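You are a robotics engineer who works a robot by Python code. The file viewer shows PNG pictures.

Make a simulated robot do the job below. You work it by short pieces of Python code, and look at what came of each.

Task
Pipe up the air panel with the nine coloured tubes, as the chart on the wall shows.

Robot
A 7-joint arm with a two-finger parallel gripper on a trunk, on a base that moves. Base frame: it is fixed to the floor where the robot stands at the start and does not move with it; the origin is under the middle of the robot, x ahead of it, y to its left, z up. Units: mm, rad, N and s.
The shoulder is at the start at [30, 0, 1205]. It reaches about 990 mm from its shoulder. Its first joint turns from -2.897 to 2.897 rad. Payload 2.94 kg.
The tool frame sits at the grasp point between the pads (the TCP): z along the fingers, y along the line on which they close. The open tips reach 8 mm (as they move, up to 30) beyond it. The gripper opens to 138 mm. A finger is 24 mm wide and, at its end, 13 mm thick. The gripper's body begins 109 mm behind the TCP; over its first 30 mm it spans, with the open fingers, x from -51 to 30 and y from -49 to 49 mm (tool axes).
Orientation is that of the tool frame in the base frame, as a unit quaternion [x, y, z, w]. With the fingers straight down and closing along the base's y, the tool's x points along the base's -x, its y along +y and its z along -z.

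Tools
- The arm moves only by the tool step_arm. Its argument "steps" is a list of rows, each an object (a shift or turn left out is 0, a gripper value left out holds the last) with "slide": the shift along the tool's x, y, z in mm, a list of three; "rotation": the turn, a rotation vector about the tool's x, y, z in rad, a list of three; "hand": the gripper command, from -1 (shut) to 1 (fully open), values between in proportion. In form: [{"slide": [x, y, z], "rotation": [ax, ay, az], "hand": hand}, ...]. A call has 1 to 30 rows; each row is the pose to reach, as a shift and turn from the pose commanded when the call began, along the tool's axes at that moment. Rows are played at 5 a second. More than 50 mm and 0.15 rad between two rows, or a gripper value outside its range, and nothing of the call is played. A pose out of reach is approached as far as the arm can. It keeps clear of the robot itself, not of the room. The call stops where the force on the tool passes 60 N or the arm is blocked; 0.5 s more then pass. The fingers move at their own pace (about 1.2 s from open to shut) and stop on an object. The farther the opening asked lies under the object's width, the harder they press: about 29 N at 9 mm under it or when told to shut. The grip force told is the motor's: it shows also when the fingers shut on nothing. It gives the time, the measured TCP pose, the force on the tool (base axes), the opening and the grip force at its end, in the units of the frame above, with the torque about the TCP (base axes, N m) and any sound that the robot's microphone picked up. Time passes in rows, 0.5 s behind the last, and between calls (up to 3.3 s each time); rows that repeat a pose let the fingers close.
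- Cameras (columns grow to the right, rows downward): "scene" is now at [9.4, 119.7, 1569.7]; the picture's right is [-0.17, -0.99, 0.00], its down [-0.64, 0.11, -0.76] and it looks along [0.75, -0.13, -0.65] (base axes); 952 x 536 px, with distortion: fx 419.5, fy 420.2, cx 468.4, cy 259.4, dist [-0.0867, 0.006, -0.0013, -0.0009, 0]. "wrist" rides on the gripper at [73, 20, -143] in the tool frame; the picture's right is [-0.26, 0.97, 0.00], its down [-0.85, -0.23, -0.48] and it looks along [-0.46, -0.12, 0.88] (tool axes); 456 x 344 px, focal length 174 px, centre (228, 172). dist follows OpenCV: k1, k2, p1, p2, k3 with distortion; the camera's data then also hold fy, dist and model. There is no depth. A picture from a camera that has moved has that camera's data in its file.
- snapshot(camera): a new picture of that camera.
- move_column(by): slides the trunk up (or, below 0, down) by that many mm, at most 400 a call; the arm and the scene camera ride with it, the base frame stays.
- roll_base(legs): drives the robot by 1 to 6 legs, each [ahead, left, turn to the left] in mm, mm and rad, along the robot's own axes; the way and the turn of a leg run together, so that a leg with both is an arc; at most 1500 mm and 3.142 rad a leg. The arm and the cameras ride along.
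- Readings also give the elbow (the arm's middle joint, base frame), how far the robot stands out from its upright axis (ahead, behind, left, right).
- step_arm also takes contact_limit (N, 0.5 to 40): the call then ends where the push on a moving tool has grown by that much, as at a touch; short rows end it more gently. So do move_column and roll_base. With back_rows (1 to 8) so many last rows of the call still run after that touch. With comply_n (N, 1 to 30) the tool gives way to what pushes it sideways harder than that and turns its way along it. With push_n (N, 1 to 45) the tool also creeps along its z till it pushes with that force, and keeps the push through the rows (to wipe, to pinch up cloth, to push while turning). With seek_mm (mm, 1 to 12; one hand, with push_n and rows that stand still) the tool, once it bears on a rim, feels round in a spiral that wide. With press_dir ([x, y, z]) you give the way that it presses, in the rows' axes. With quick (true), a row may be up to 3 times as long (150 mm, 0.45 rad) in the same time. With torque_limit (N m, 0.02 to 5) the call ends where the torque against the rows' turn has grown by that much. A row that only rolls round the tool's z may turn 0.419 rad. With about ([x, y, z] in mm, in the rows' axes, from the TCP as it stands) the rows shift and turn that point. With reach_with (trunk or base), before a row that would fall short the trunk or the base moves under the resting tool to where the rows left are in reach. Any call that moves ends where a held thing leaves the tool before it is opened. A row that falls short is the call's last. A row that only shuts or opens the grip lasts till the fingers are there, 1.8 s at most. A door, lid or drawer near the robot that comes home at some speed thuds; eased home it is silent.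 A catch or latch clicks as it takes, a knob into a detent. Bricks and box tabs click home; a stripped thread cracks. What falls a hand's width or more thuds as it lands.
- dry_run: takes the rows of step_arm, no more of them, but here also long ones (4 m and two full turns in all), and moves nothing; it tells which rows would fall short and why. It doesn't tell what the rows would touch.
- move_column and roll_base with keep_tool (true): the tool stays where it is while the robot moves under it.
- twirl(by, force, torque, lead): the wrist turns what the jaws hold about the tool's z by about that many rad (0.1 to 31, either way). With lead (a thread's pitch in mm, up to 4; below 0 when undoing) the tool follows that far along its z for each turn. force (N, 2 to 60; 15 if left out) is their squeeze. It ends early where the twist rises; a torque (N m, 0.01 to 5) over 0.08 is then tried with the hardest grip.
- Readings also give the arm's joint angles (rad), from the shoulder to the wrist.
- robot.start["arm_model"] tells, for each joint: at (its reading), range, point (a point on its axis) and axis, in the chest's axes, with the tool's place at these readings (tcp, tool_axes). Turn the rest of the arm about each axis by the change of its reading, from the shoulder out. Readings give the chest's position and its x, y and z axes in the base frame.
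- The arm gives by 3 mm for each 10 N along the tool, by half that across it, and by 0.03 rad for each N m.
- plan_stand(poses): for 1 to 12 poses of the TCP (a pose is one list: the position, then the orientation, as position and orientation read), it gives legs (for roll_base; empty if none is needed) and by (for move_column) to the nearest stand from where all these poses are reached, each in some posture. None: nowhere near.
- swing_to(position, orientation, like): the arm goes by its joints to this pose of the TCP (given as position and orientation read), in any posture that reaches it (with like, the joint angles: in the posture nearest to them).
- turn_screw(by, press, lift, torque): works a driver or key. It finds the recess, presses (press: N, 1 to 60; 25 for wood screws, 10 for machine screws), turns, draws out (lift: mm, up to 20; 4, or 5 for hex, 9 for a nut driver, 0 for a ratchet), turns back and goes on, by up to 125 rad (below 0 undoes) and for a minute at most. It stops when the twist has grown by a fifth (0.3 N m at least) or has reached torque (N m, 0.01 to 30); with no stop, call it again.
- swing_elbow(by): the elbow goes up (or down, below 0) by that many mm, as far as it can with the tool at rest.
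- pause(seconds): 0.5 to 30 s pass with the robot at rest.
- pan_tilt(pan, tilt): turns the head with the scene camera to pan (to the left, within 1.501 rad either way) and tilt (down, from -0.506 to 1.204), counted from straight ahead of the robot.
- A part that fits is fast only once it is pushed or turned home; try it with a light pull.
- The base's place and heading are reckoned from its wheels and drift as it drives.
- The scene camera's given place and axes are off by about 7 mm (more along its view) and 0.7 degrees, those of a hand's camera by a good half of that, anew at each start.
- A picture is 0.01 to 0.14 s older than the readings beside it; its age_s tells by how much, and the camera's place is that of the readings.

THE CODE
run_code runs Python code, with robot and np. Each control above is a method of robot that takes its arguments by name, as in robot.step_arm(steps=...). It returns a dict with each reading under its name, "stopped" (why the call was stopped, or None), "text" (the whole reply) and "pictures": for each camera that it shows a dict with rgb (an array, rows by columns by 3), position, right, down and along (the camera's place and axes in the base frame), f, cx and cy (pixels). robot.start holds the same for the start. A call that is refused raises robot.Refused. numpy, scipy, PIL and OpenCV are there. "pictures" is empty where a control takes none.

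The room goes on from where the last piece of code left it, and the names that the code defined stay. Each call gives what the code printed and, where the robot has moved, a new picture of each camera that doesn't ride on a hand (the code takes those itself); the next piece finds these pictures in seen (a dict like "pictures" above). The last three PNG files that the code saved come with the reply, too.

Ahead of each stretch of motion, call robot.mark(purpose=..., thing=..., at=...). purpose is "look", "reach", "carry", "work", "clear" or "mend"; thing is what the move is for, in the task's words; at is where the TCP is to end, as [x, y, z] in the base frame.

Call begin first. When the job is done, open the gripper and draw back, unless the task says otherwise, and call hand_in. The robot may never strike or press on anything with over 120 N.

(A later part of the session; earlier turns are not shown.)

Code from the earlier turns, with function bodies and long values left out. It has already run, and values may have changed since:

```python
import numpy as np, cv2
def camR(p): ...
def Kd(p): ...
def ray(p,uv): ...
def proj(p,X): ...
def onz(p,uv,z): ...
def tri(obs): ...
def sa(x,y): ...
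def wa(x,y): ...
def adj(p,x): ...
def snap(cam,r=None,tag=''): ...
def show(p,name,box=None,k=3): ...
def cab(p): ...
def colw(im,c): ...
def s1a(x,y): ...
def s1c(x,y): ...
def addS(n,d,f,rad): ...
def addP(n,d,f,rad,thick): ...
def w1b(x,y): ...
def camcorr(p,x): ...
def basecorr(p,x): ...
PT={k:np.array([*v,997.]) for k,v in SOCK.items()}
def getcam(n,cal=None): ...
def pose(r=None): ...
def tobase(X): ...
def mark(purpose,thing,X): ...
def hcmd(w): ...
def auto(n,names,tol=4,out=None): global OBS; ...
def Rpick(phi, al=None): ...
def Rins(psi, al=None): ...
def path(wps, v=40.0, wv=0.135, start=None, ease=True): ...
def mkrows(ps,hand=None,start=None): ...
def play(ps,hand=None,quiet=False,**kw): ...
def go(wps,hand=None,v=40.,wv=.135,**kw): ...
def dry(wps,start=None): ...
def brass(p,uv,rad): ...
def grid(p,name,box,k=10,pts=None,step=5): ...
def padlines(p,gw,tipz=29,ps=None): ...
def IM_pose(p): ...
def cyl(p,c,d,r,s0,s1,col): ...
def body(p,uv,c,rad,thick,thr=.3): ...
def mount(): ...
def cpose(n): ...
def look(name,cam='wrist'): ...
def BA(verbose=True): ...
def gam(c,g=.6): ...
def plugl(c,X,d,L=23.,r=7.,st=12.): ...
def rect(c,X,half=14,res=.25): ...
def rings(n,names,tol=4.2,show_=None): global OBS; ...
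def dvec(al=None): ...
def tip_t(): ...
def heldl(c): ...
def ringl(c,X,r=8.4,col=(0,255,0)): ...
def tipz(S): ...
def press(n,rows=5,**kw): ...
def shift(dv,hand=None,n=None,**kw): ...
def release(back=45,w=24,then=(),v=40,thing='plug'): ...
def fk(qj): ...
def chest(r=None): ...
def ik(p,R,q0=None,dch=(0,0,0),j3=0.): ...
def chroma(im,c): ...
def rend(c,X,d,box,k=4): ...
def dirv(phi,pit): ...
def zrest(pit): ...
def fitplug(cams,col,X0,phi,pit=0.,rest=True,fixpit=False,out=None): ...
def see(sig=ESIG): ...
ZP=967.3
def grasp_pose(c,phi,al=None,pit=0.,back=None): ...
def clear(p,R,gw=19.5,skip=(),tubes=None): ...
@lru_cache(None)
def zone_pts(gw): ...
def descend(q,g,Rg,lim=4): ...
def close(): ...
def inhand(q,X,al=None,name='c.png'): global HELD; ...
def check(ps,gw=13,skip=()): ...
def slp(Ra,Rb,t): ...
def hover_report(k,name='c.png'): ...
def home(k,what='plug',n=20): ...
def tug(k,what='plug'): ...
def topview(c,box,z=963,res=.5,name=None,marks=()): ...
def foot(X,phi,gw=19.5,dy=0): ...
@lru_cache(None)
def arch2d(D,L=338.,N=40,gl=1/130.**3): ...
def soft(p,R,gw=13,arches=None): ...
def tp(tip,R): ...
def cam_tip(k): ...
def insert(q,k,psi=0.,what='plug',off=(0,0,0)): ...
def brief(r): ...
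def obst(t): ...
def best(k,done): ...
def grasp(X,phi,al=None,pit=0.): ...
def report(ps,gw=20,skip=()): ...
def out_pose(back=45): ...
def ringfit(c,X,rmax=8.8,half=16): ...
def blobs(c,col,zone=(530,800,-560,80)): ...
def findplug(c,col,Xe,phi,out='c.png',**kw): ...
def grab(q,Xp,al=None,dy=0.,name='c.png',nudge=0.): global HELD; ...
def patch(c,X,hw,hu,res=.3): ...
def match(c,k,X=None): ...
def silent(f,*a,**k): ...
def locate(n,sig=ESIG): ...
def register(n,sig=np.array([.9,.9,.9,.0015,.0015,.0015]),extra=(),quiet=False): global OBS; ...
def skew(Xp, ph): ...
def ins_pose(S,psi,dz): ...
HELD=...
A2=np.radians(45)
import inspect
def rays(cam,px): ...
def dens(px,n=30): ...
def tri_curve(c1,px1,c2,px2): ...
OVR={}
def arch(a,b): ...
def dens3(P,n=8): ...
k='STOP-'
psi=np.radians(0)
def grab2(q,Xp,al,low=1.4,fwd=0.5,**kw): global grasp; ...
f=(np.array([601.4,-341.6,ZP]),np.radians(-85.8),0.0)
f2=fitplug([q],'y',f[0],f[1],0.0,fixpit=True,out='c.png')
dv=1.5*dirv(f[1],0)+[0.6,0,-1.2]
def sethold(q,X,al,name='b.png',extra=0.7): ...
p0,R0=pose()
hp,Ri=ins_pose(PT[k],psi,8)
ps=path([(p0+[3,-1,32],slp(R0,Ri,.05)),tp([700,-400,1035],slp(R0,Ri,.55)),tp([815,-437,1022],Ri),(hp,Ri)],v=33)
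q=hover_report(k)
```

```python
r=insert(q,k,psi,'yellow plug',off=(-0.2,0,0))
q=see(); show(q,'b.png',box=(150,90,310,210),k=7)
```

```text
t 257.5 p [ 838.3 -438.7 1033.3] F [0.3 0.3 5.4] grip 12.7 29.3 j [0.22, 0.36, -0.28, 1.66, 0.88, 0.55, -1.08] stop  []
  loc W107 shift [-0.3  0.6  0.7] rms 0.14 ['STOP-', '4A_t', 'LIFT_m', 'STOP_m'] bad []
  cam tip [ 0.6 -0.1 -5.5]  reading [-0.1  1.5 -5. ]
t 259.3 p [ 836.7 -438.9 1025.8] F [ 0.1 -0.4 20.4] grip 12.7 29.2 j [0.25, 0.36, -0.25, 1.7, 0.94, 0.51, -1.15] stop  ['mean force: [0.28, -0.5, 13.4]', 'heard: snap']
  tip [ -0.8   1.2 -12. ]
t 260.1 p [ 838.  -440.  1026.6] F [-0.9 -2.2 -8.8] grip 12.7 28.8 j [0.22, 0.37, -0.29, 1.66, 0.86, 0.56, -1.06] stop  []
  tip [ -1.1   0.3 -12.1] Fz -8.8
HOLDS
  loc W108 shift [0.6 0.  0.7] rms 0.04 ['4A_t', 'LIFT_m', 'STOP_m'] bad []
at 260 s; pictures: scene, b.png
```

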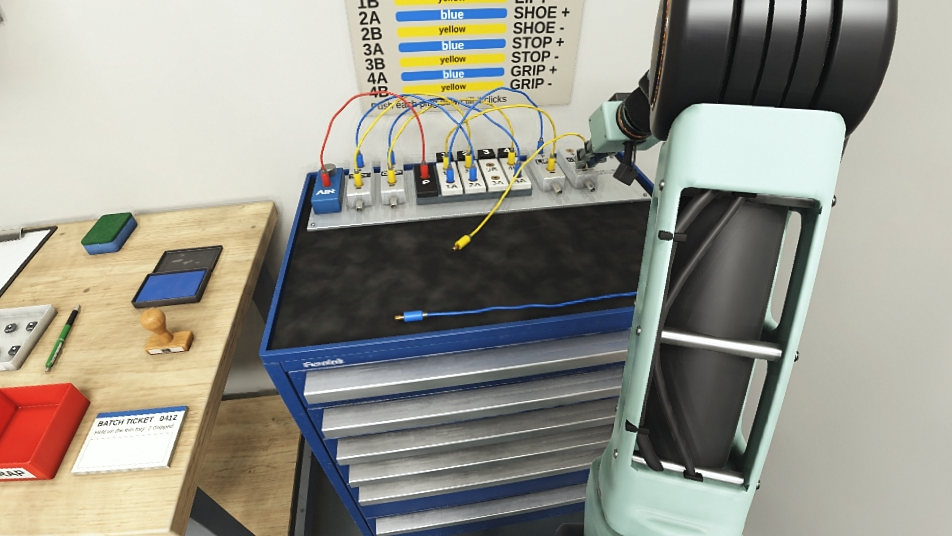

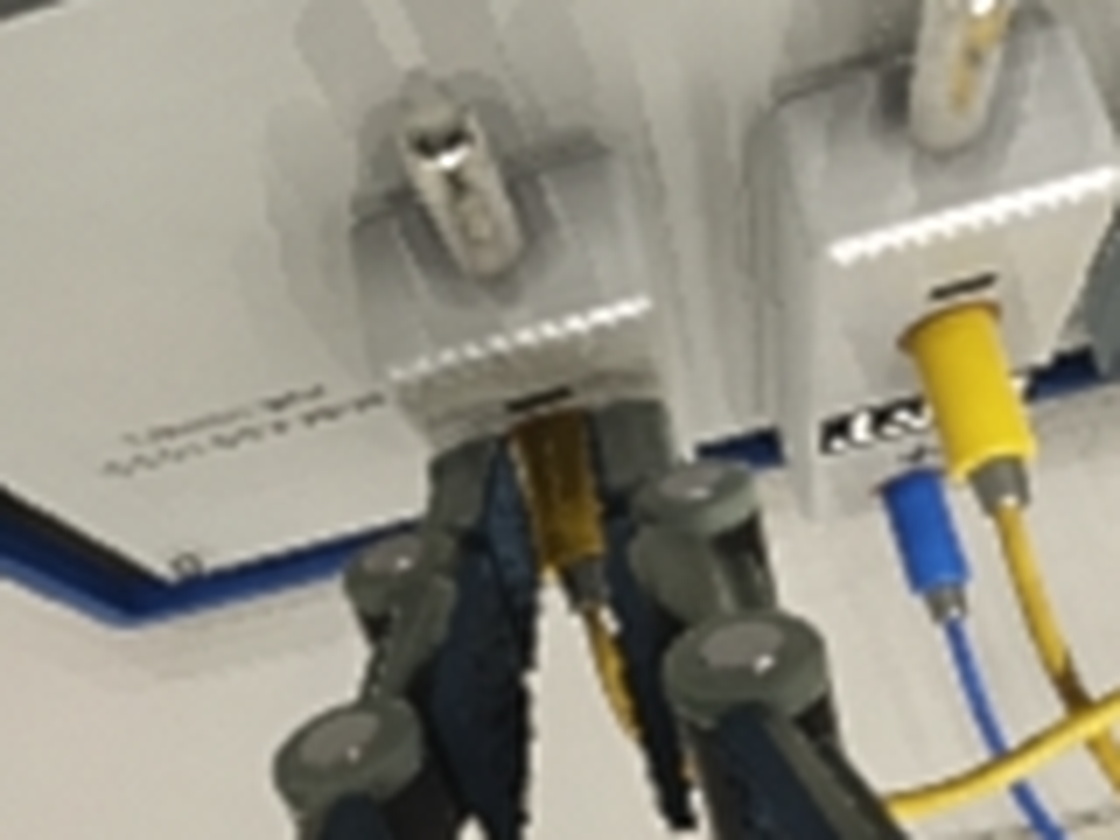

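```python
c=look('S108','scene')
X0=np.array(onz(c,np.array([[463,242.5]]),ZP)).reshape(-1)[:3]; print(X0)
f=fitplug([c],'y',X0,np.radians(128),0.0,fixpit=True,out='c.png'); print(f, np.degrees(f[1]))
show(c,'a.png',box=(400,70,640,270),k=6)
show(q,'b.png',k=3)
for al in (43,45,47,49):
    g,Rg=grasp(f[0],f[1],al=np.radians(al))
    print(al,g,ik(g,Rg),ik(g+[0,0,21],Rg)); report([(g+[0,0,21],Rg),(g,Rg)])
H0=dict(HELD)
for al in (45,49):
    g,Rg=grasp(f[0],f[1],al=np.radians(al))
    HELD['c']=Rg.T@(f[0]-g-[0,0,1]); HELD['d']=Rg.T@dirv(f[1],0)
    for pd in (-12,-6,0,6):
        for dz in (8,-11.5):
            hp_,Ri_=ins_pose(PT['3B'],np.radians(pd),dz)
            print(al,pd,dz,{a:round(b) for a,b in soft(hp_,Ri_).items() if b<30}, ik(hp_,Ri_)); check([(hp_,Ri_)])
HELD.update(H0)
```

```text
[ 698.  -181.4  967.3]
plug y [ 701.2 -181.4  967.3] phi 130.6 pitch 0.0 cost 123.1
(array([ 701.2, -181.4,  967.3]), np.float64(2.2791741378919324), 0.0) 130.58705887657564
43 [ 713.9 -196.2  988.3] ([0.18, 0.88, 0.0, 0.92, 0.53, 1.98, 0.74], 0.0) ([0.24, 0.87, 0.13, 0.88, 0.47, 2.01, 0.81], 0.0)
  clear {'tip': (79.5, 'valves'), 'finger': (13.5, 'top'), 'body': (30.9, '2A'), 'cam': (107.2, '2A'), 'wrist': (46.3, 'wall')}
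  soft [-1, 1]
45 [ 713.6 -195.9  988.7] ([0.18, 0.85, 0.0, 0.95, 0.51, 1.95, 0.73], 0.0) ([0.18, 0.84, 0.0, 0.9, 0.52, 2.0, 0.76], 0.0)
  clear {'tip': (79.6, 'valves'), 'finger': (14.3, 'top'), 'body': (32.2, '2A'), 'cam': (111.0, '2A'), 'wrist': (51.0, 'wall')}
  soft [-1, -1]
47 [ 713.3 -195.6  989.2] ([0.17, 0.83, 0.0, 0.97, 0.48, 1.92, 0.73], 0.0) ([0.17, 0.82, 0.0, 0.93, 0.49, 1.97, 0.76], 0.0)
  clear {'tip': (79.8, 'valves'), 'finger': (15.0, 'top'), 'body': (34.1, '2A'), 'cam': (114.7, '2A'), 'wrist': (56.0, 'wall')}
  soft [-2, -1]
49 [ 713.  -195.2  989.5] ([0.16, 0.8, 0.0, 1.0, 0.46, 1.89, 0.73], 0.0) ([0.16, 0.79, 0.0, 0.96, 0.47, 1.94, 0.75], 0.0)
  clear {'tip': (80.0, 'valves'), 'finger': (15.7, 'top'), 'body': (36.4, '2A'), 'cam': (118.5, '2A'), 'wrist': (61.1, 'wall')}
  soft [0, -1]
45 -12 8 {'GRIP-/4B': 19, '4A/GRIP+': 1, '2B/SHOE-': 14, '2A/SHOE+': 6, '1B/LIFT-': 0, '1A/LIFT+': 16} ([-0.02, 0.32, -0.0, 1.66, -0.41, 0.42, 0.55], 0.0)
  clear {'tip': (15.5, '2B'), 'finger': (22.4, '4A'), 'body': (92.1, '1A'), 'cam': (102.5, 'top'), 'wrist': (158.7, '1A')}
45 -12 -11.5 {'GRIP-/4B': 22, '4A/GRIP+': 9, '2B/SHOE-': 12, '2A/SHOE+': 2, '1B/LIFT-': 3, '1A/LIFT+': 20} ([-0.02, 0.34, -0.0, 1.69, -0.46, 0.38, 0.6], 0.0)
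  clear {'tip': (2.8, 'valves'), 'finger': (9.0, '2A'), 'body': (77.4, '1A'), 'cam': (83.0, 'top'), 'wrist': (145.1, '1A')}
45 -6 8 {'GRIP-/4B': 16, '4A/GRIP+': 0, '2B/SHOE-': 16, '2A/SHOE+': 10, '1B/LIFT-': 2, '1A/LIFT+': 23} ([0.03, 0.31, -0.0, 1.67, -0.16, 0.38, 0.21], 0.0)
  clear {'tip': (16.5, '2B'), 'finger': (21.0, '4A'), 'body': (96.9, '2A'), 'cam': (102.5, 'top'), 'wrist': (165.4, '1A')}
45 -6 -11.5 {'GRIP-/4B': 19, '4A/GRIP+': 4, '2B/SHOE-': 14, '2A/SHOE+': 7, '1B/LIFT-': 2, '1A/LIFT+': 28} ([0.03, 0.33, -0.0, 1.71, -0.18, 0.33, 0.23], 0.0)
  clear {'tip': (2.8, 'valves'), 'finger': (9.1, '2A'), 'body': (82.9, '2A'), 'cam': (83.0, 'top'), 'wrist': (151.8, '1A')}
45 0 8 {'GRIP-/4B': 13, '4A/GRIP+': -1, '2B/SHOE-': 19, '2A/SHOE+': 14, '1B/LIFT-': 3, '1A/LIFT+': 29} ([0.07, 0.31, -0.0, 1.68, 0.13, 0.38, -0.17], 0.0)
  clear {'tip': (17.0, '4B'), 'finger': (20.7, '4A'), 'body': (99.5, '4A'), 'cam': (102.5, 'top'), 'wrist': (168.5, '4A')}
45 0 -11.5 {'GRIP-/4B': 16, '4A/GRIP+': 0, '2B/SHOE-': 17, '2A/SHOE+': 12, '1B/LIFT-': 1} ([0.07, 0.33, 0.0, 1.71, 0.15, 0.33, -0.19], 0.0)
  clear {'tip': (2.8, 'valves'), 'finger': (10.6, '4A'), 'body': (85.7, '4A'), 'cam': (83.0, 'top'), 'wrist': (152.3, 'top')}
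45 6 8 {'GRIP-/4B': 10, '4A/GRIP+': -1, '2B/SHOE-': 21, '2A/SHOE+': 18, '1B/LIFT-': 2} ([0.12, 0.32, 0.0, 1.66, 0.39, 0.42, -0.52], 0.0)
  clear {'tip': (15.9, '4B'), 'finger': (21.1, '4A'), 'body': (96.9, '4A'), 'cam': (102.5, 'top'), 'wrist': (165.6, '4A')}
45 6 -11.5 {'GRIP-/4B': 13, '4A/GRIP+': -1, '2B/SHOE-': 20, '2A/SHOE+': 17, '1B/LIFT-': 0} ([0.12, 0.33, 0.0, 1.7, 0.44, 0.37, -0.57], 0.0)
  clear {'tip': (2.8, 'valves'), 'finger': (8.5, '4A'), 'body': (82.9, '4A'), 'cam': (83.0, 'top'), 'wrist': (151.8, '4A')}
49 -12 8 {'GRIP-/4B': 19, '4A/GRIP+': 2, '2B/SHOE-': 14, '2A/SHOE+': 4, '1B/LIFT-': 6, '1A/LIFT+': 20} ([-0.03, 0.3, -0.0, 1.74, -0.61, 0.32, 0.74], 0.0)
  clear {'tip': (15.5, '2B'), 'finger': (20.8, '2A'), 'body': (88.5, '1A'), 'cam': (90.1, 'top'), 'wrist': (155.5, '1A')}
49 -12 -11.5 {'GRIP-/4B': 22, '4A/GRIP+': 12, '2B/SHOE-': 12, '2A/SHOE+': 2, '1B/LIFT-': 5, '1A/LIFT+': 24} ([-0.03, 0.32, -0.0, 1.77, -0.71, 0.28, 0.85], 0.0)
  clear {'tip': (2.8, 'valves'), 'finger': (6.4, '2A'), 'body': (75.3, '1A'), 'cam': (70.6, 'top'), 'wrist': (140.0, 'top')}
49 -6 8 {'GRIP-/4B': 18, '4A/GRIP+': 0, '2B/SHOE-': 17, '2A/SHOE+': 9, '1B/LIFT-': 9, '1A/LIFT+': 27} ([0.02, 0.29, -0.0, 1.75, -0.26, 0.26, 0.3], 0.0)
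  clear {'tip': (16.4, '2B'), 'finger': (19.9, '2A'), 'body': (94.1, '2A'), 'cam': (90.1, 'top'), 'wrist': (159.5, 'top')}
49 -6 -11.5 {'GRIP-/4B': 21, '4A/GRIP+': 7, '2B/SHOE-': 15, '2A/SHOE+': 7, '1B/LIFT-': 4} ([0.02, 0.31, -0.0, 1.78, -0.32, 0.21, 0.37], 0.0)
  clear {'tip': (2.8, 'valves'), 'finger': (7.0, '2A'), 'body': (81.2, '2A'), 'cam': (70.6, 'top'), 'wrist': (140.0, 'top')}
49 0 8 {'GRIP-/4B': 14, '4A/GRIP+': -1, '2B/SHOE-': 20, '2A/SHOE+': 14, '1B/LIFT-': 11} ([0.08, 0.29, 0.0, 1.75, 0.21, 0.26, -0.25], 0.0)
  clear {'tip': (16.8, '4B'), 'finger': (19.2, '4A'), 'body': (97.0, '2A'), 'cam': (90.1, 'top'), 'wrist': (159.5, 'top')}
49 0 -11.5 {'GRIP-/4B': 17, '4A/GRIP+': 2, '2B/SHOE-': 18, '2A/SHOE+': 12, '1B/LIFT-': 3} ([0.08, 0.31, 0.0, 1.78, 0.26, 0.21, -0.31], 0.0)
  clear {'tip': (2.8, 'valves'), 'finger': (9.5, '4A'), 'body': (84.2, '4A'), 'cam': (70.6, 'top'), 'wrist': (140.0, 'top')}
49 6 8 {'GRIP-/4B': 11, '4A/GRIP+': -1, '2B/SHOE-': 21, '2A/SHOE+': 18, '1B/LIFT-': 9} ([0.13, 0.29, 0.0, 1.74, 0.58, 0.31, -0.71], 0.0)
  clear {'tip': (15.8, '4B'), 'finger': (19.6, '4A'), 'body': (94.1, '4A'), 'cam': (90.1, 'top'), 'wrist': (159.5, 'top')}
49 6 -11.5 {'GRIP-/4B': 14, '4A/GRIP+': -2, '2B/SHOE-': 22, '2A/SHOE+': 17, '1B/LIFT-': 2} ([0.13, 0.32, 0.0, 1.77, 0.68, 0.27, -0.81], 0.0)
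  clear {'tip': (2.8, 'valves'), 'finger': (6.2, '4A'), 'body': (81.1, '4A'), 'cam': (70.6, 'top'), 'wrist': (140.0, 'top')}
at 260 s; pictures: c.png, a.png, b.png
```

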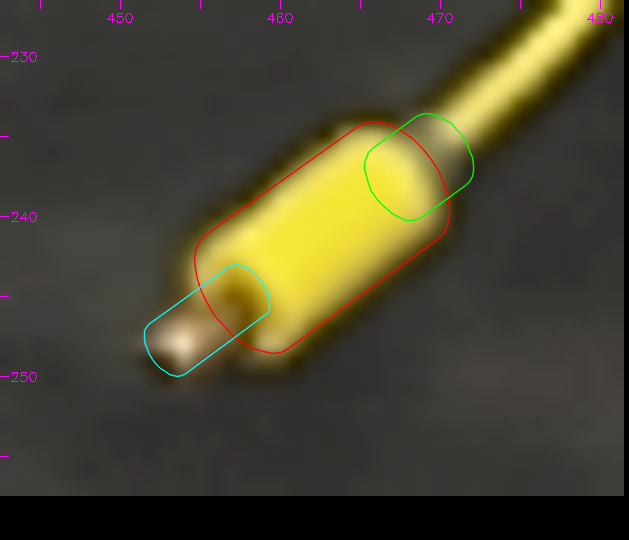

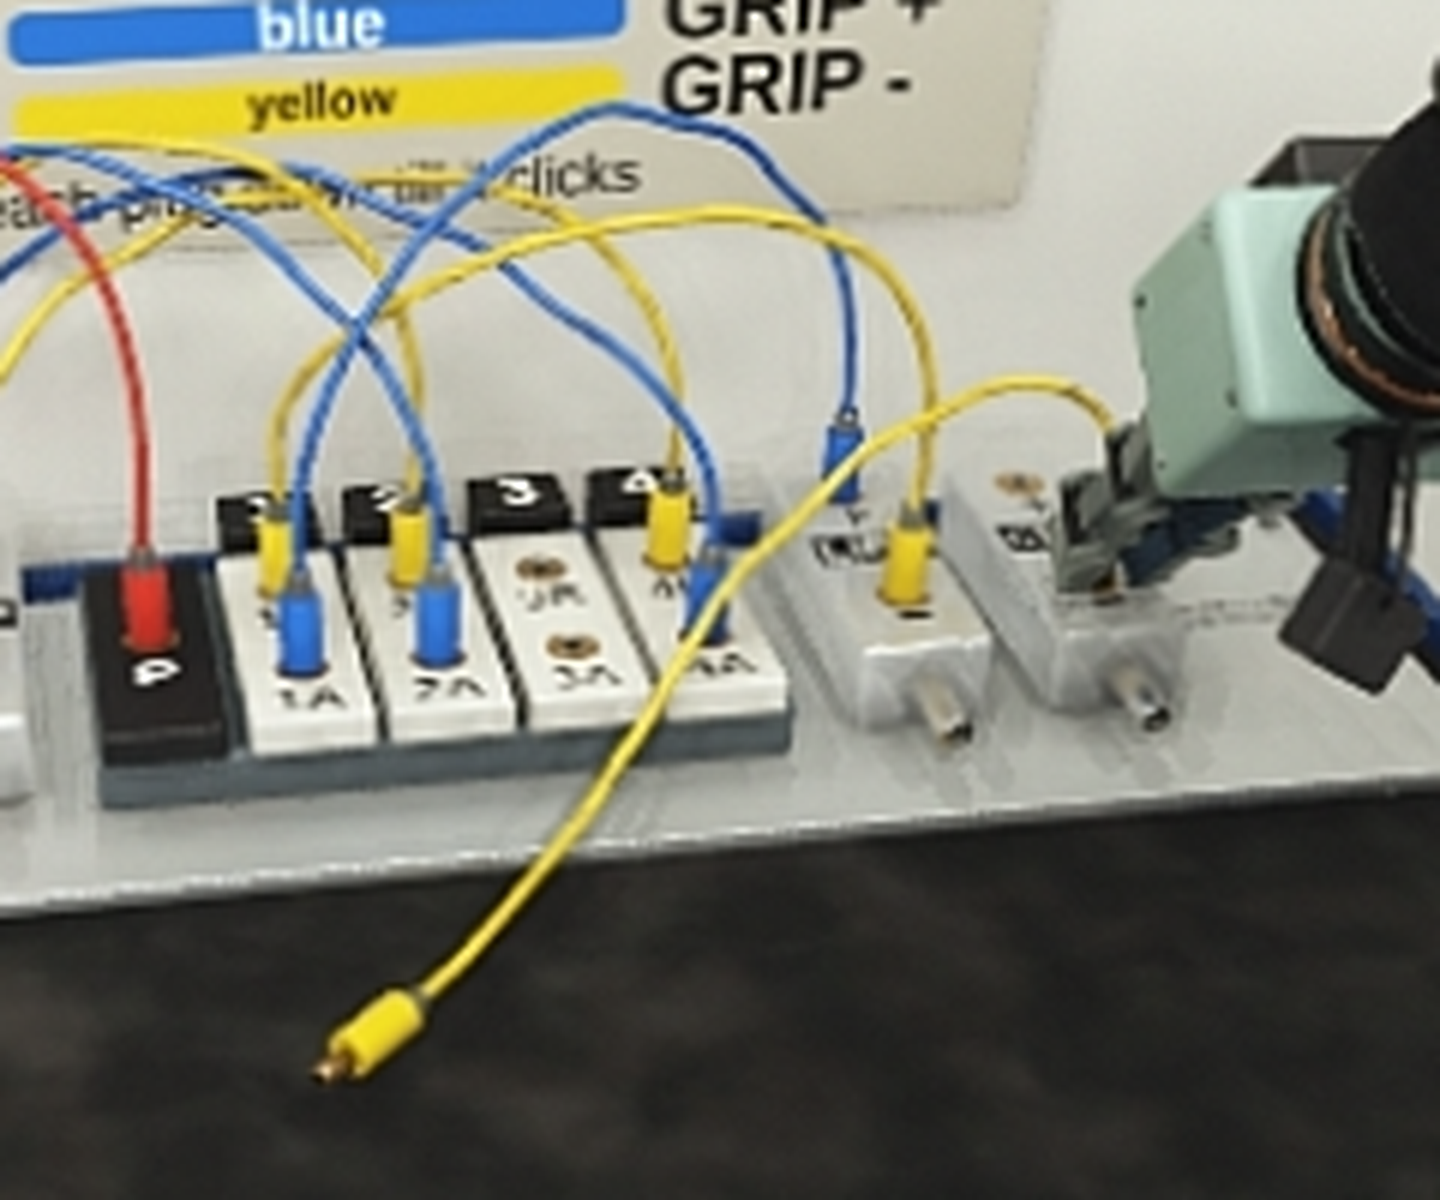

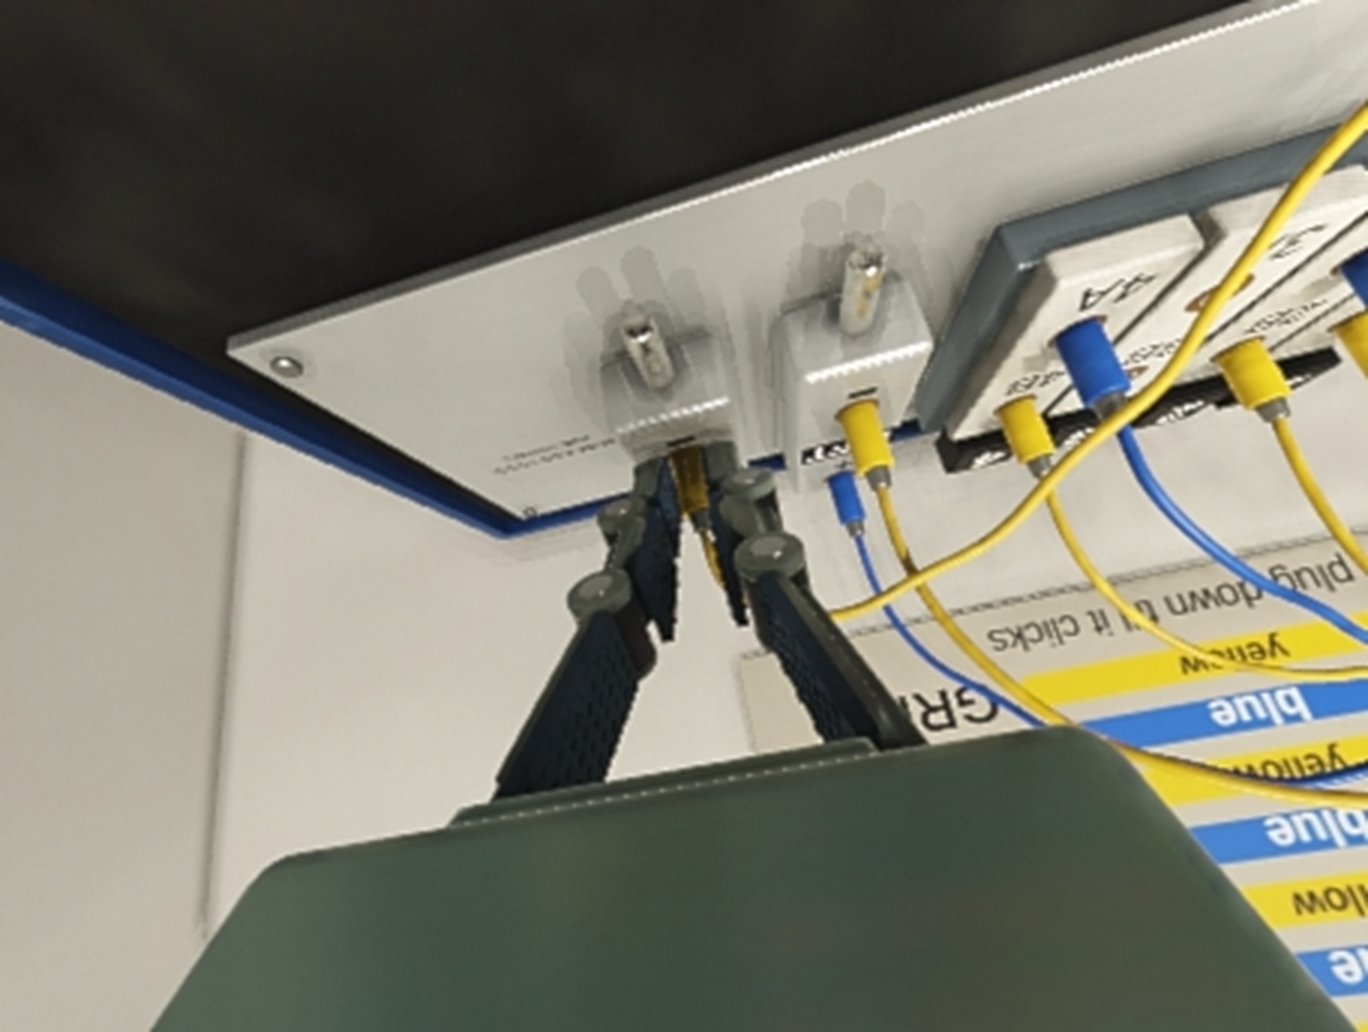

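```python
w96=getcam('W96'); 
S=lambda P: np.array(P)/6+[400,70]
y1=S([(276,490),(280,420),(310,365),(400,303),(500,255),(600,228),(720,213),(820,228),(880,265),(920,335),(932,420),(918,510)])
b1=S([(298,560),(308,460),(345,350),(410,255),(500,165),(610,108),(700,125),(770,160),(830,230),(852,320),(850,400)])
b4=S([(714,540),(708,470),(680,405),(610,340),(550,303),(490,250),(400,205),(300,170)])
wy=np.array([(880,490),(890,540),(925,600),(980,670),(1060,725),(1160,768),(1260,792),(1360,800)])/3
wb4=np.array([(1122,425),(1150,485),(1200,535),(1270,580),(1330,618),(1365,645)])/3
wb1=np.array([(858,535),(875,590),(920,650),(990,700),(1140,752),(1250,778),(1360,768)])/3
for nm,a,b in (('y1',wy,y1),('b4',wb4,b4),('b1',wb1,b1)):
    print(nm,[ (round(e[0],1),np.round(e[1]).tolist()) for e in tri_curve(q,a,c,b)])
wy96=np.array([(825,380),(850,460),(910,550),(990,635),(1080,690),(1170,718),(1240,714),(1268,690),(1240,645),(1190,590),(1130,540),(1070,490),(1048,445)])/3
print([ (round(e[0],1),np.round(e[1]).tolist()) for e in tri_curve(w96,wy96,c,y1)])
print(np.round(arch('4A','GRIP+')[::6][:8]))
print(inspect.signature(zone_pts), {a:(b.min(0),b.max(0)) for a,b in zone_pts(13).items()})
```

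```text
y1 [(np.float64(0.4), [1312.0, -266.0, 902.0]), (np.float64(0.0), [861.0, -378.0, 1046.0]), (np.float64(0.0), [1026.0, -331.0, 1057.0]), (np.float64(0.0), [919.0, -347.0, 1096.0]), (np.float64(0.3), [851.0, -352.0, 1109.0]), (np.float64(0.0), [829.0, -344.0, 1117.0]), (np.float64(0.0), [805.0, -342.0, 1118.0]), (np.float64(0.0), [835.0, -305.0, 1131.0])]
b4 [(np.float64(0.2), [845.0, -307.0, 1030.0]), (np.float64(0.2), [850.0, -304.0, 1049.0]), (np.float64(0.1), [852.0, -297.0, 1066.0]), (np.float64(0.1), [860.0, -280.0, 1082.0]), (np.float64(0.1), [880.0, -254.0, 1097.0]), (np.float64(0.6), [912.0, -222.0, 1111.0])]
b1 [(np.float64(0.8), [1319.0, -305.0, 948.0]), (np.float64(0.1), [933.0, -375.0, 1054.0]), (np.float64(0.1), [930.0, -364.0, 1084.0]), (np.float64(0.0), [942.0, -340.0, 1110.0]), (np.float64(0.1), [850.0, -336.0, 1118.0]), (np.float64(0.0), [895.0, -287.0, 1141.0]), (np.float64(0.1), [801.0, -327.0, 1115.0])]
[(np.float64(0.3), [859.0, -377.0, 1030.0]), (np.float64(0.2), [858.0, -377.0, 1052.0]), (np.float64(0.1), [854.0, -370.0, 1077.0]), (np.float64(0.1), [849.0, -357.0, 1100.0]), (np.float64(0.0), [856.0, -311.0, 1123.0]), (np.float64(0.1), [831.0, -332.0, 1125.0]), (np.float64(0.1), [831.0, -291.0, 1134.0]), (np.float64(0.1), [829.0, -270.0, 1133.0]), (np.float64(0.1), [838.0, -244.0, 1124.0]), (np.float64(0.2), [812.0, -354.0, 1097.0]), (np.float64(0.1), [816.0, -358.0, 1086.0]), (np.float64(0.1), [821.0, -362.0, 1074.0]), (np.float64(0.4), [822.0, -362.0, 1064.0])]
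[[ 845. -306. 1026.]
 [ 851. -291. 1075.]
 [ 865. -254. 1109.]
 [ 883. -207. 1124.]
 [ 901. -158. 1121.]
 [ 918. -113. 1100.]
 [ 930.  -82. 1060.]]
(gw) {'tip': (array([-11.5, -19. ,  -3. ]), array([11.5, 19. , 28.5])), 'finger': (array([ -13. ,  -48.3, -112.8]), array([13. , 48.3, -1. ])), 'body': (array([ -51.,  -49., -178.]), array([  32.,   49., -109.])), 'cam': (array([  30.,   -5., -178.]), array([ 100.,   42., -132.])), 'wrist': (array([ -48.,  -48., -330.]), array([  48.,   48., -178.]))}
at 260 s; pictures: none, as the robot has not moved
```

```python
OVR[('1B','LIFT-')]=dens3([(896,-180,1026),(894,-181,1046),(883,-187,1071),(862,-205,1097),(840,-244,1124),(830,-270,1133),(831,-291,1134),(835,-332,1123),(849,-357,1100),(854,-370,1077),(859,-377,1035)])
A3=np.radians(49)
Xe=np.array([700.5,-181.5,ZP]); phe=np.radians(131.5)
g,Rg=grasp(Xe,phe,al=A3)
out,R=out_pose(55)
ps=path([(out,R),(np.array([735,-405,1115.]),slp(R,Rg,.2)),(np.array([695,-290,1105.]),slp(R,Rg,.6)),(g+[-8,-12,55],slp(R,Rg,.92)),(g+[0,0,21],Rg)],v=40)
tube=dens3([(861,-440,1030),(855,-430,1065),(835,-400,1080),(805,-350,1060),(775,-295,1020),(745,-240,985),(712,-195,968)])
for a,b in ps: print(np.round(a), np.round(b[:,2],2), soft(a,b,arches=None) and min(soft(a,b).values()), ik(a,b)[0][5])
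report(ps)
print(robot.dry_run(steps=mkrows(ps[:30]))['text'])
```

```text
[ 822. -440. 1046.] [ 0.7  0.  -0.7] 44.0 0.54
[ 793. -440. 1075.] [ 0.7  0.  -0.7] 57.0 0.62
[ 761. -427. 1101.] [ 0.6  0.  -0.8] 74.0 0.81
[ 736. -406. 1115.] [ 0.5  0.  -0.9] 89.0 0.99
[ 722. -385. 1115.] [ 0.4  0.1 -0.9] 96.0 1.14
[ 710. -360. 1113.] [ 0.3  0.1 -1. ] 102.0 1.29
[ 701. -333. 1111.] [ 0.1  0.1 -1. ] 107.0 1.42
[ 696. -306. 1107.] [ 0.   0.2 -1. ] 109.0 1.55
[ 695. -281. 1103.] [-0.1  0.2 -1. ] 100.0 1.68
[ 697. -256. 1092.] [-0.2  0.3 -0.9] 75.0 1.78
[ 699. -232. 1074.] [-0.3  0.3 -0.9] 48.0 1.85
[ 703. -212. 1052.] [-0.3  0.4 -0.8] 25.0 1.91
[ 709. -200. 1027.] [-0.4  0.5 -0.8] -1.0 1.94
[ 713. -195. 1011.] [-0.4  0.5 -0.8] -2.0 1.95
  clear {'tip': (12.8, 'STOP-'), 'finger': (36.7, 'top'), 'body': (50.3, '2A'), 'cam': (104.0, 'top'), 'wrist': (59.0, 'wall')}
  soft [40, 54, 72, 87, 94, 101, 106, 107, 100, 75, 48, 25, -1, -2]
every row is in reach
at 260 s; pictures: scene
```

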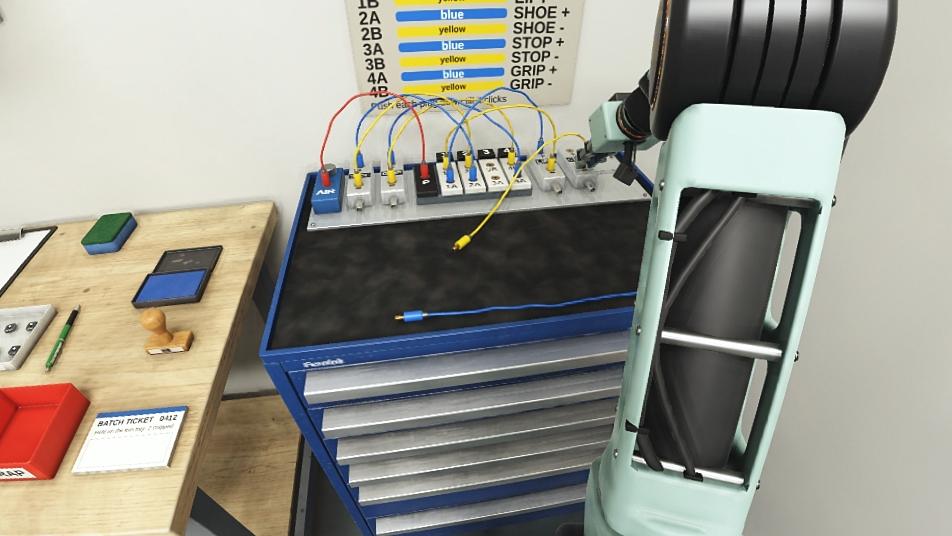

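```python
release(thing='yellow plug in STOP -',w=21)
mark('reach','free end of the yellow tube',g)
play(ps,21)
q=see(); show(q,'b.png',k=3)
c=look('S109','scene')
f=fitplug([q],'y',Xe,phe,0.0,fixpit=True,out='c.png'); print(f, np.degrees(f[1]))
```

```text
t 265.2 p [ 713.5 -193.4 1013.9] F [ 0.7 -0.7 -0.5] grip 20.8 0.1 j [0.02, 0.81, -0.3, 0.94, 0.64, 2.0, 0.65] stop  []
  loc W109 shift [ 1.  -0.3  0. ] rms 0.09 ['SHOE_m', 'GRIP_m', 'P_t', '1A_t'] bad []
plug y [ 702.1 -182.6  967.3] phi 134.1 pitch 0.0 cost 185.9
(array([ 702.1, -182.6,  967.3]), np.float64(2.340534892876692), 0.0) 134.1027711649387
at 265 s; pictures: scene, b.png, c.png
```

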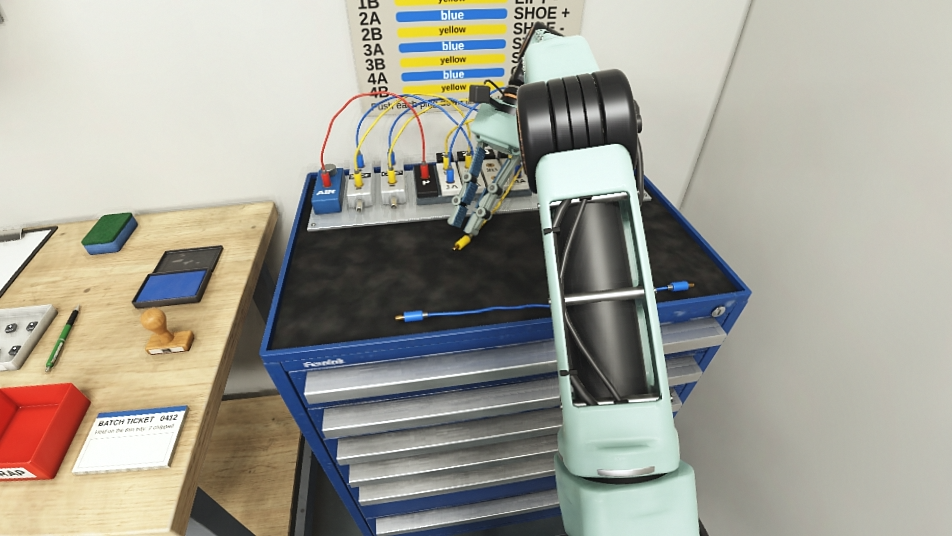

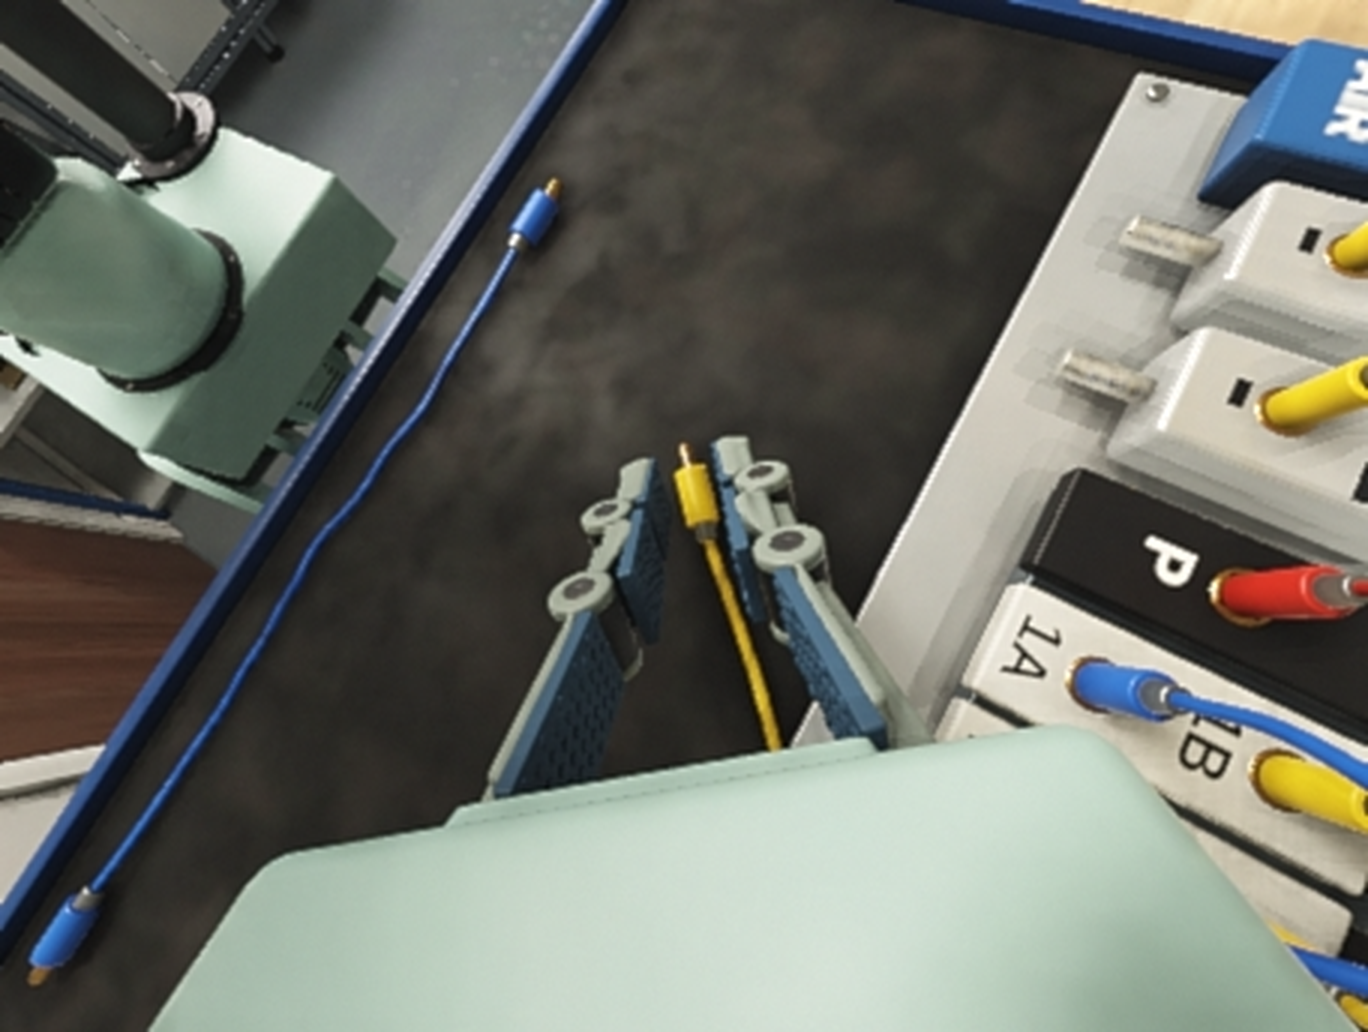

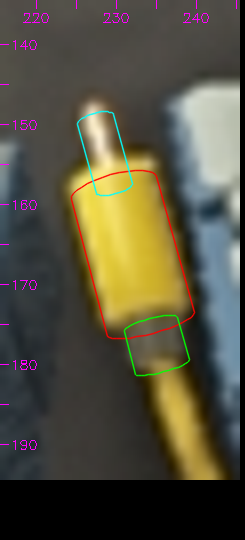

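```python
f2=fitplug([q,c],'y',f[0],f[1],0.0,fixpit=False,out='c.png'); print(f2, np.degrees(f2[1]), np.degrees(f2[2]))
f3=fitplug([q,c],'y',f[0],f[1],0.0,fixpit=True,out='b.png'); print(f3, np.degrees(f3[1]))
g,Rg=grasp(f3[0],f3[1],al=A3)
print(robot.dry_run(steps=mkrows([(g+[0,0,15],Rg),(g+[0,0,7],Rg),(g-[0,0,1],Rg)]))['text'])
```

```text
plug y [ 701.6 -182.   967.7] phi 133.6 pitch -1.9 cost 238.5
(array([ 701.6, -182. ,  967.7]), np.float64(2.3319892147667414), np.float64(-0.0337746972179588)) 133.6131398761612 -1.9351476049212826
plug y [ 701.7 -182.   967.3] phi 133.0 pitch 0.0 cost 238.1
(array([ 701.7, -182. ,  967.3]), np.float64(2.32141504665456), 0.0) 133.0072846714714
every row is in reach
at 265 s; pictures: scene, c.png, b.png
```

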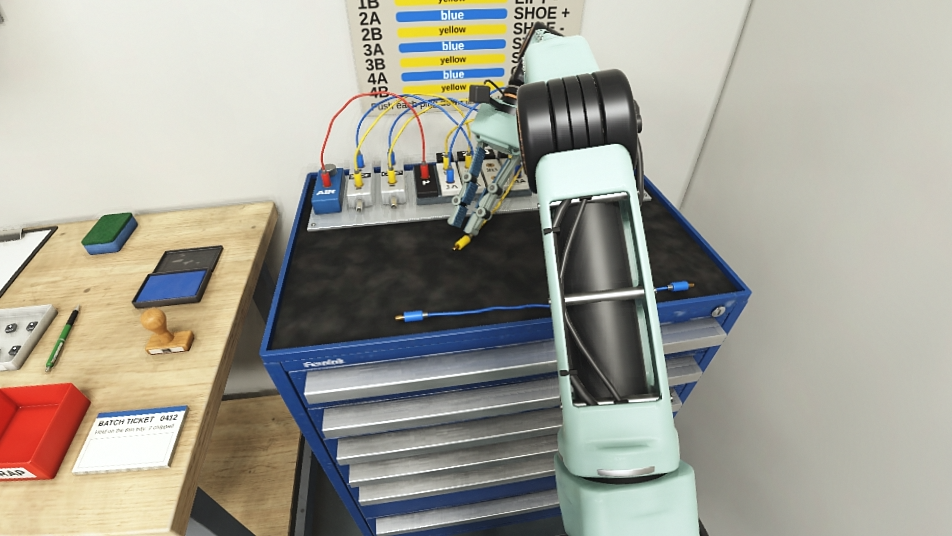

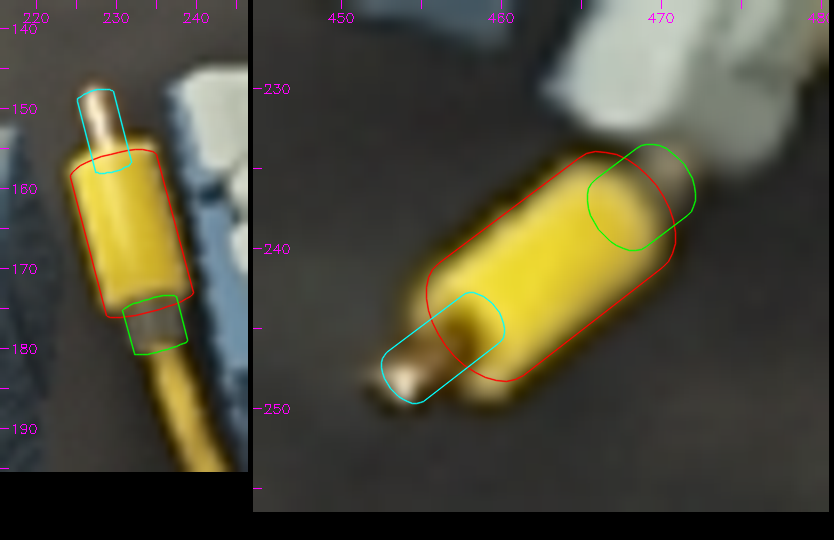

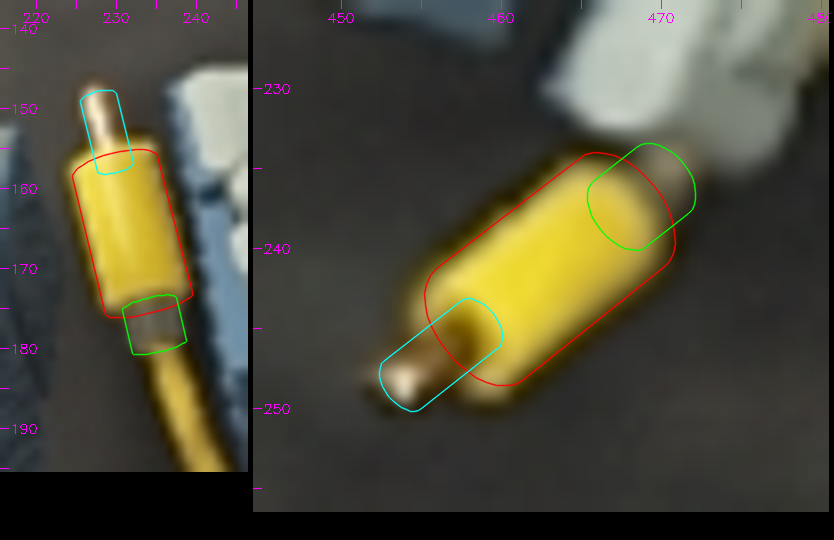

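```python
f=(np.array([701.4,-181.7,ZP]),np.radians(134.0),0.0)
r=grab2(q,f,A3,low=0.9,fwd=0.8,name='b.png')
print(HELD)
k='3B'; psi=np.radians(-7)
p0,R0=pose()
hp,Ri=ins_pose(PT[k],psi,7)
ps=path([(p0+[-4,0,28],slp(R0,Ri,.08)),tp([715,-215,1025],slp(R0,Ri,.55)),tp([770,-250,1018],slp(R0,Ri,.95)),tp([815,-258,1010],Ri),tp([865,-262,1006],Ri),(hp,Ri)],v=30)
for a,b in ps: print(np.round(a), np.round(a+b@tip_t()), np.round(b[:,2],2),{a:round(b) for a,b in soft(a,b).items() if b<15})
report(ps)
print(robot.dry_run(steps=mkrows(ps[:30]))['text'])
```

```text
t 266.5 p [ 713.5 -194.1  990.6] F [-0.7 -0.3  1.9] grip 20.8 0.0 j [0.04, 0.83, -0.24, 0.96, 0.57, 1.96, 0.61] stop  []
  off [-0.   0.1  2.3]
t 267.5 p [ 713.  -193.6  989.7] F [-0.2  0.1 -1. ] grip 13.0 29.5 j [0.03, 0.83, -0.24, 0.96, 0.57, 1.96, 0.61] stop  ['mean force: [-0.3, -0.14, 1.26]']
  loc W110 shift [ 1.6 -0.6  0.4] rms 0.06 ['P_t', '1A_t'] bad []
  in hand d,h,y 17.4 -21.5 -0.6
  h used -23.4
GRIPPED
{'c': array([-1.7,  0. , 29.5]), 'd': array([0.8, 0. , 0.7])}
[ 710. -194. 1009.] [ 682. -165.  982.] [-0.4  0.4 -0.8] {'1B/LIFT-': -2}
[ 709. -194. 1028.] [ 684. -169.  997.] [-0.3  0.4 -0.9] {}
[ 710. -199. 1043.] [ 688. -177. 1007.] [-0.2  0.3 -0.9] {}
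[ 712. -205. 1055.] [ 694. -186. 1016.] [-0.1  0.2 -1. ] {}
[ 715. -213. 1065.] [ 701. -197. 1022.] [-0.   0.2 -1. ] {}
[ 718. -220. 1070.] [ 709. -208. 1025.] [ 0.1  0.1 -1. ] {}
[ 721. -226. 1071.] [ 717. -217. 1025.] [ 0.2  0.1 -1. ] {}
[ 725. -231. 1070.] [ 726. -225. 1023.] [ 0.3  0.  -0.9] {}
[ 730. -236. 1069.] [ 737. -233. 1021.] [ 0.5 -0.  -0.9] {}
[ 737. -241. 1066.] [ 749. -240. 1020.] [ 0.6 -0.1 -0.8] {}
[ 746. -246. 1062.] [ 764. -248. 1018.] [ 0.7 -0.1 -0.7] {}
[ 767. -252. 1057.] [ 789. -254. 1014.] [ 0.7 -0.1 -0.7] {}
[ 802. -256. 1051.] [ 825. -259. 1009.] [ 0.8 -0.1 -0.7] {}
[ 834. -259. 1048.] [ 857. -261. 1007.] [ 0.8 -0.1 -0.7] {'4A/GRIP+': 12, '2A/SHOE+': 10}
[ 860. -261. 1046.] [ 883. -264. 1004.] [ 0.8 -0.1 -0.7] {'4A/GRIP+': 3, '2A/SHOE+': 7}
[ 873. -262. 1044.] [ 896. -265. 1002.] [ 0.8 -0.1 -0.7] {'4A/GRIP+': 1, '2A/SHOE+': 8}
  clear {'tip': (9.8, '2A'), 'finger': (11.4, '2A'), 'body': (56.8, '2A'), 'cam': (88.9, 'top'), 'wrist': (68.5, 'wall')}
  soft [-2, 20, 43, 60, 76, 91, 98, 92, 85, 77, 67, 47, 18, 7, 1, -1]
every row is in reach
at 268 s; pictures: scene, b.png
```

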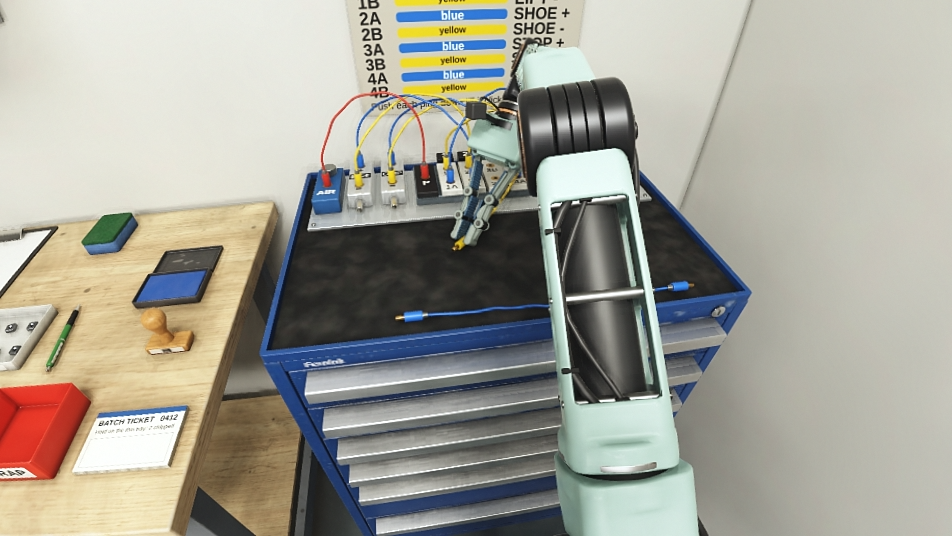

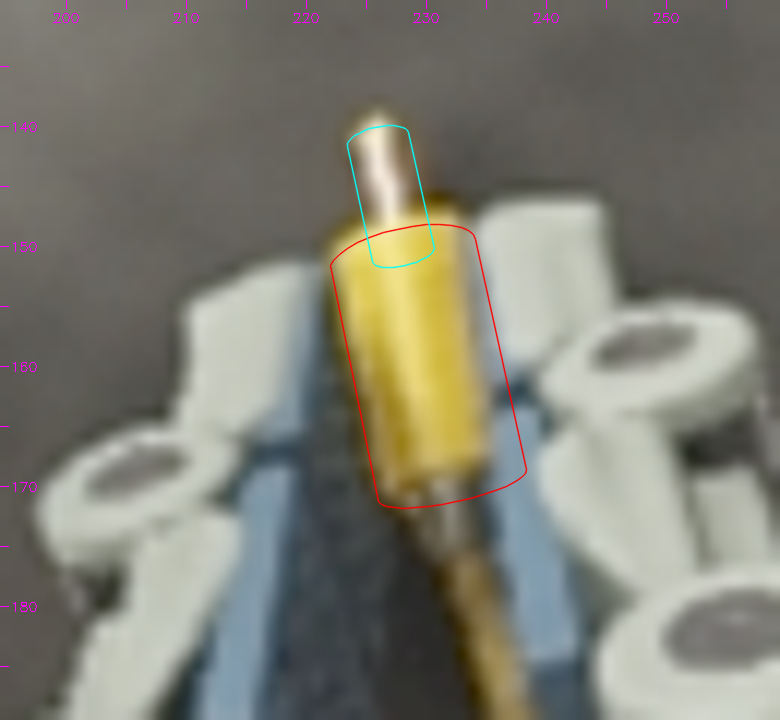

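```python
HELD['c']=HELD['c']+0.9*HELD['d']
hp,Ri=ins_pose(PT[k],psi,7.5)
ps=path([(p0+[-4,0,28],slp(R0,Ri,.08)),tp([715,-215,1025],slp(R0,Ri,.55)),tp([770,-251,1018],slp(R0,Ri,.95)),tp([815,-260,1010],Ri),tp([865,-263,1006.5],Ri),(hp,Ri)],v=30)
mark('carry','yellow tube to 3B',hp)
play(ps,0)
q=hover_report(k)
show(q,'b.png',k=3)
```

```text
t 271.2 p [ 873.1 -260.8 1044.4] F [-0.2  1.1 -0.2] grip 13.0 28.7 j [-0.14, 0.3, -0.19, 1.75, -0.1, 0.25, 0.2] stop  []
  loc W111 shift [-0.9  0.6 -1.2] rms 0.08 ['3A', '3B', 'P_t', '1A_t', '2A_t', '3A_t', '4A_t', '3B_t', 'LIFT_t', 'LIFT_m', 'STOP_m', 'LIFT_p'] bad []
  tip-socket [ 1.6 -0.3  6.1] axis [  -0.1    0.1 -100. ]
at 271 s; pictures: scene, c.png, b.png
```

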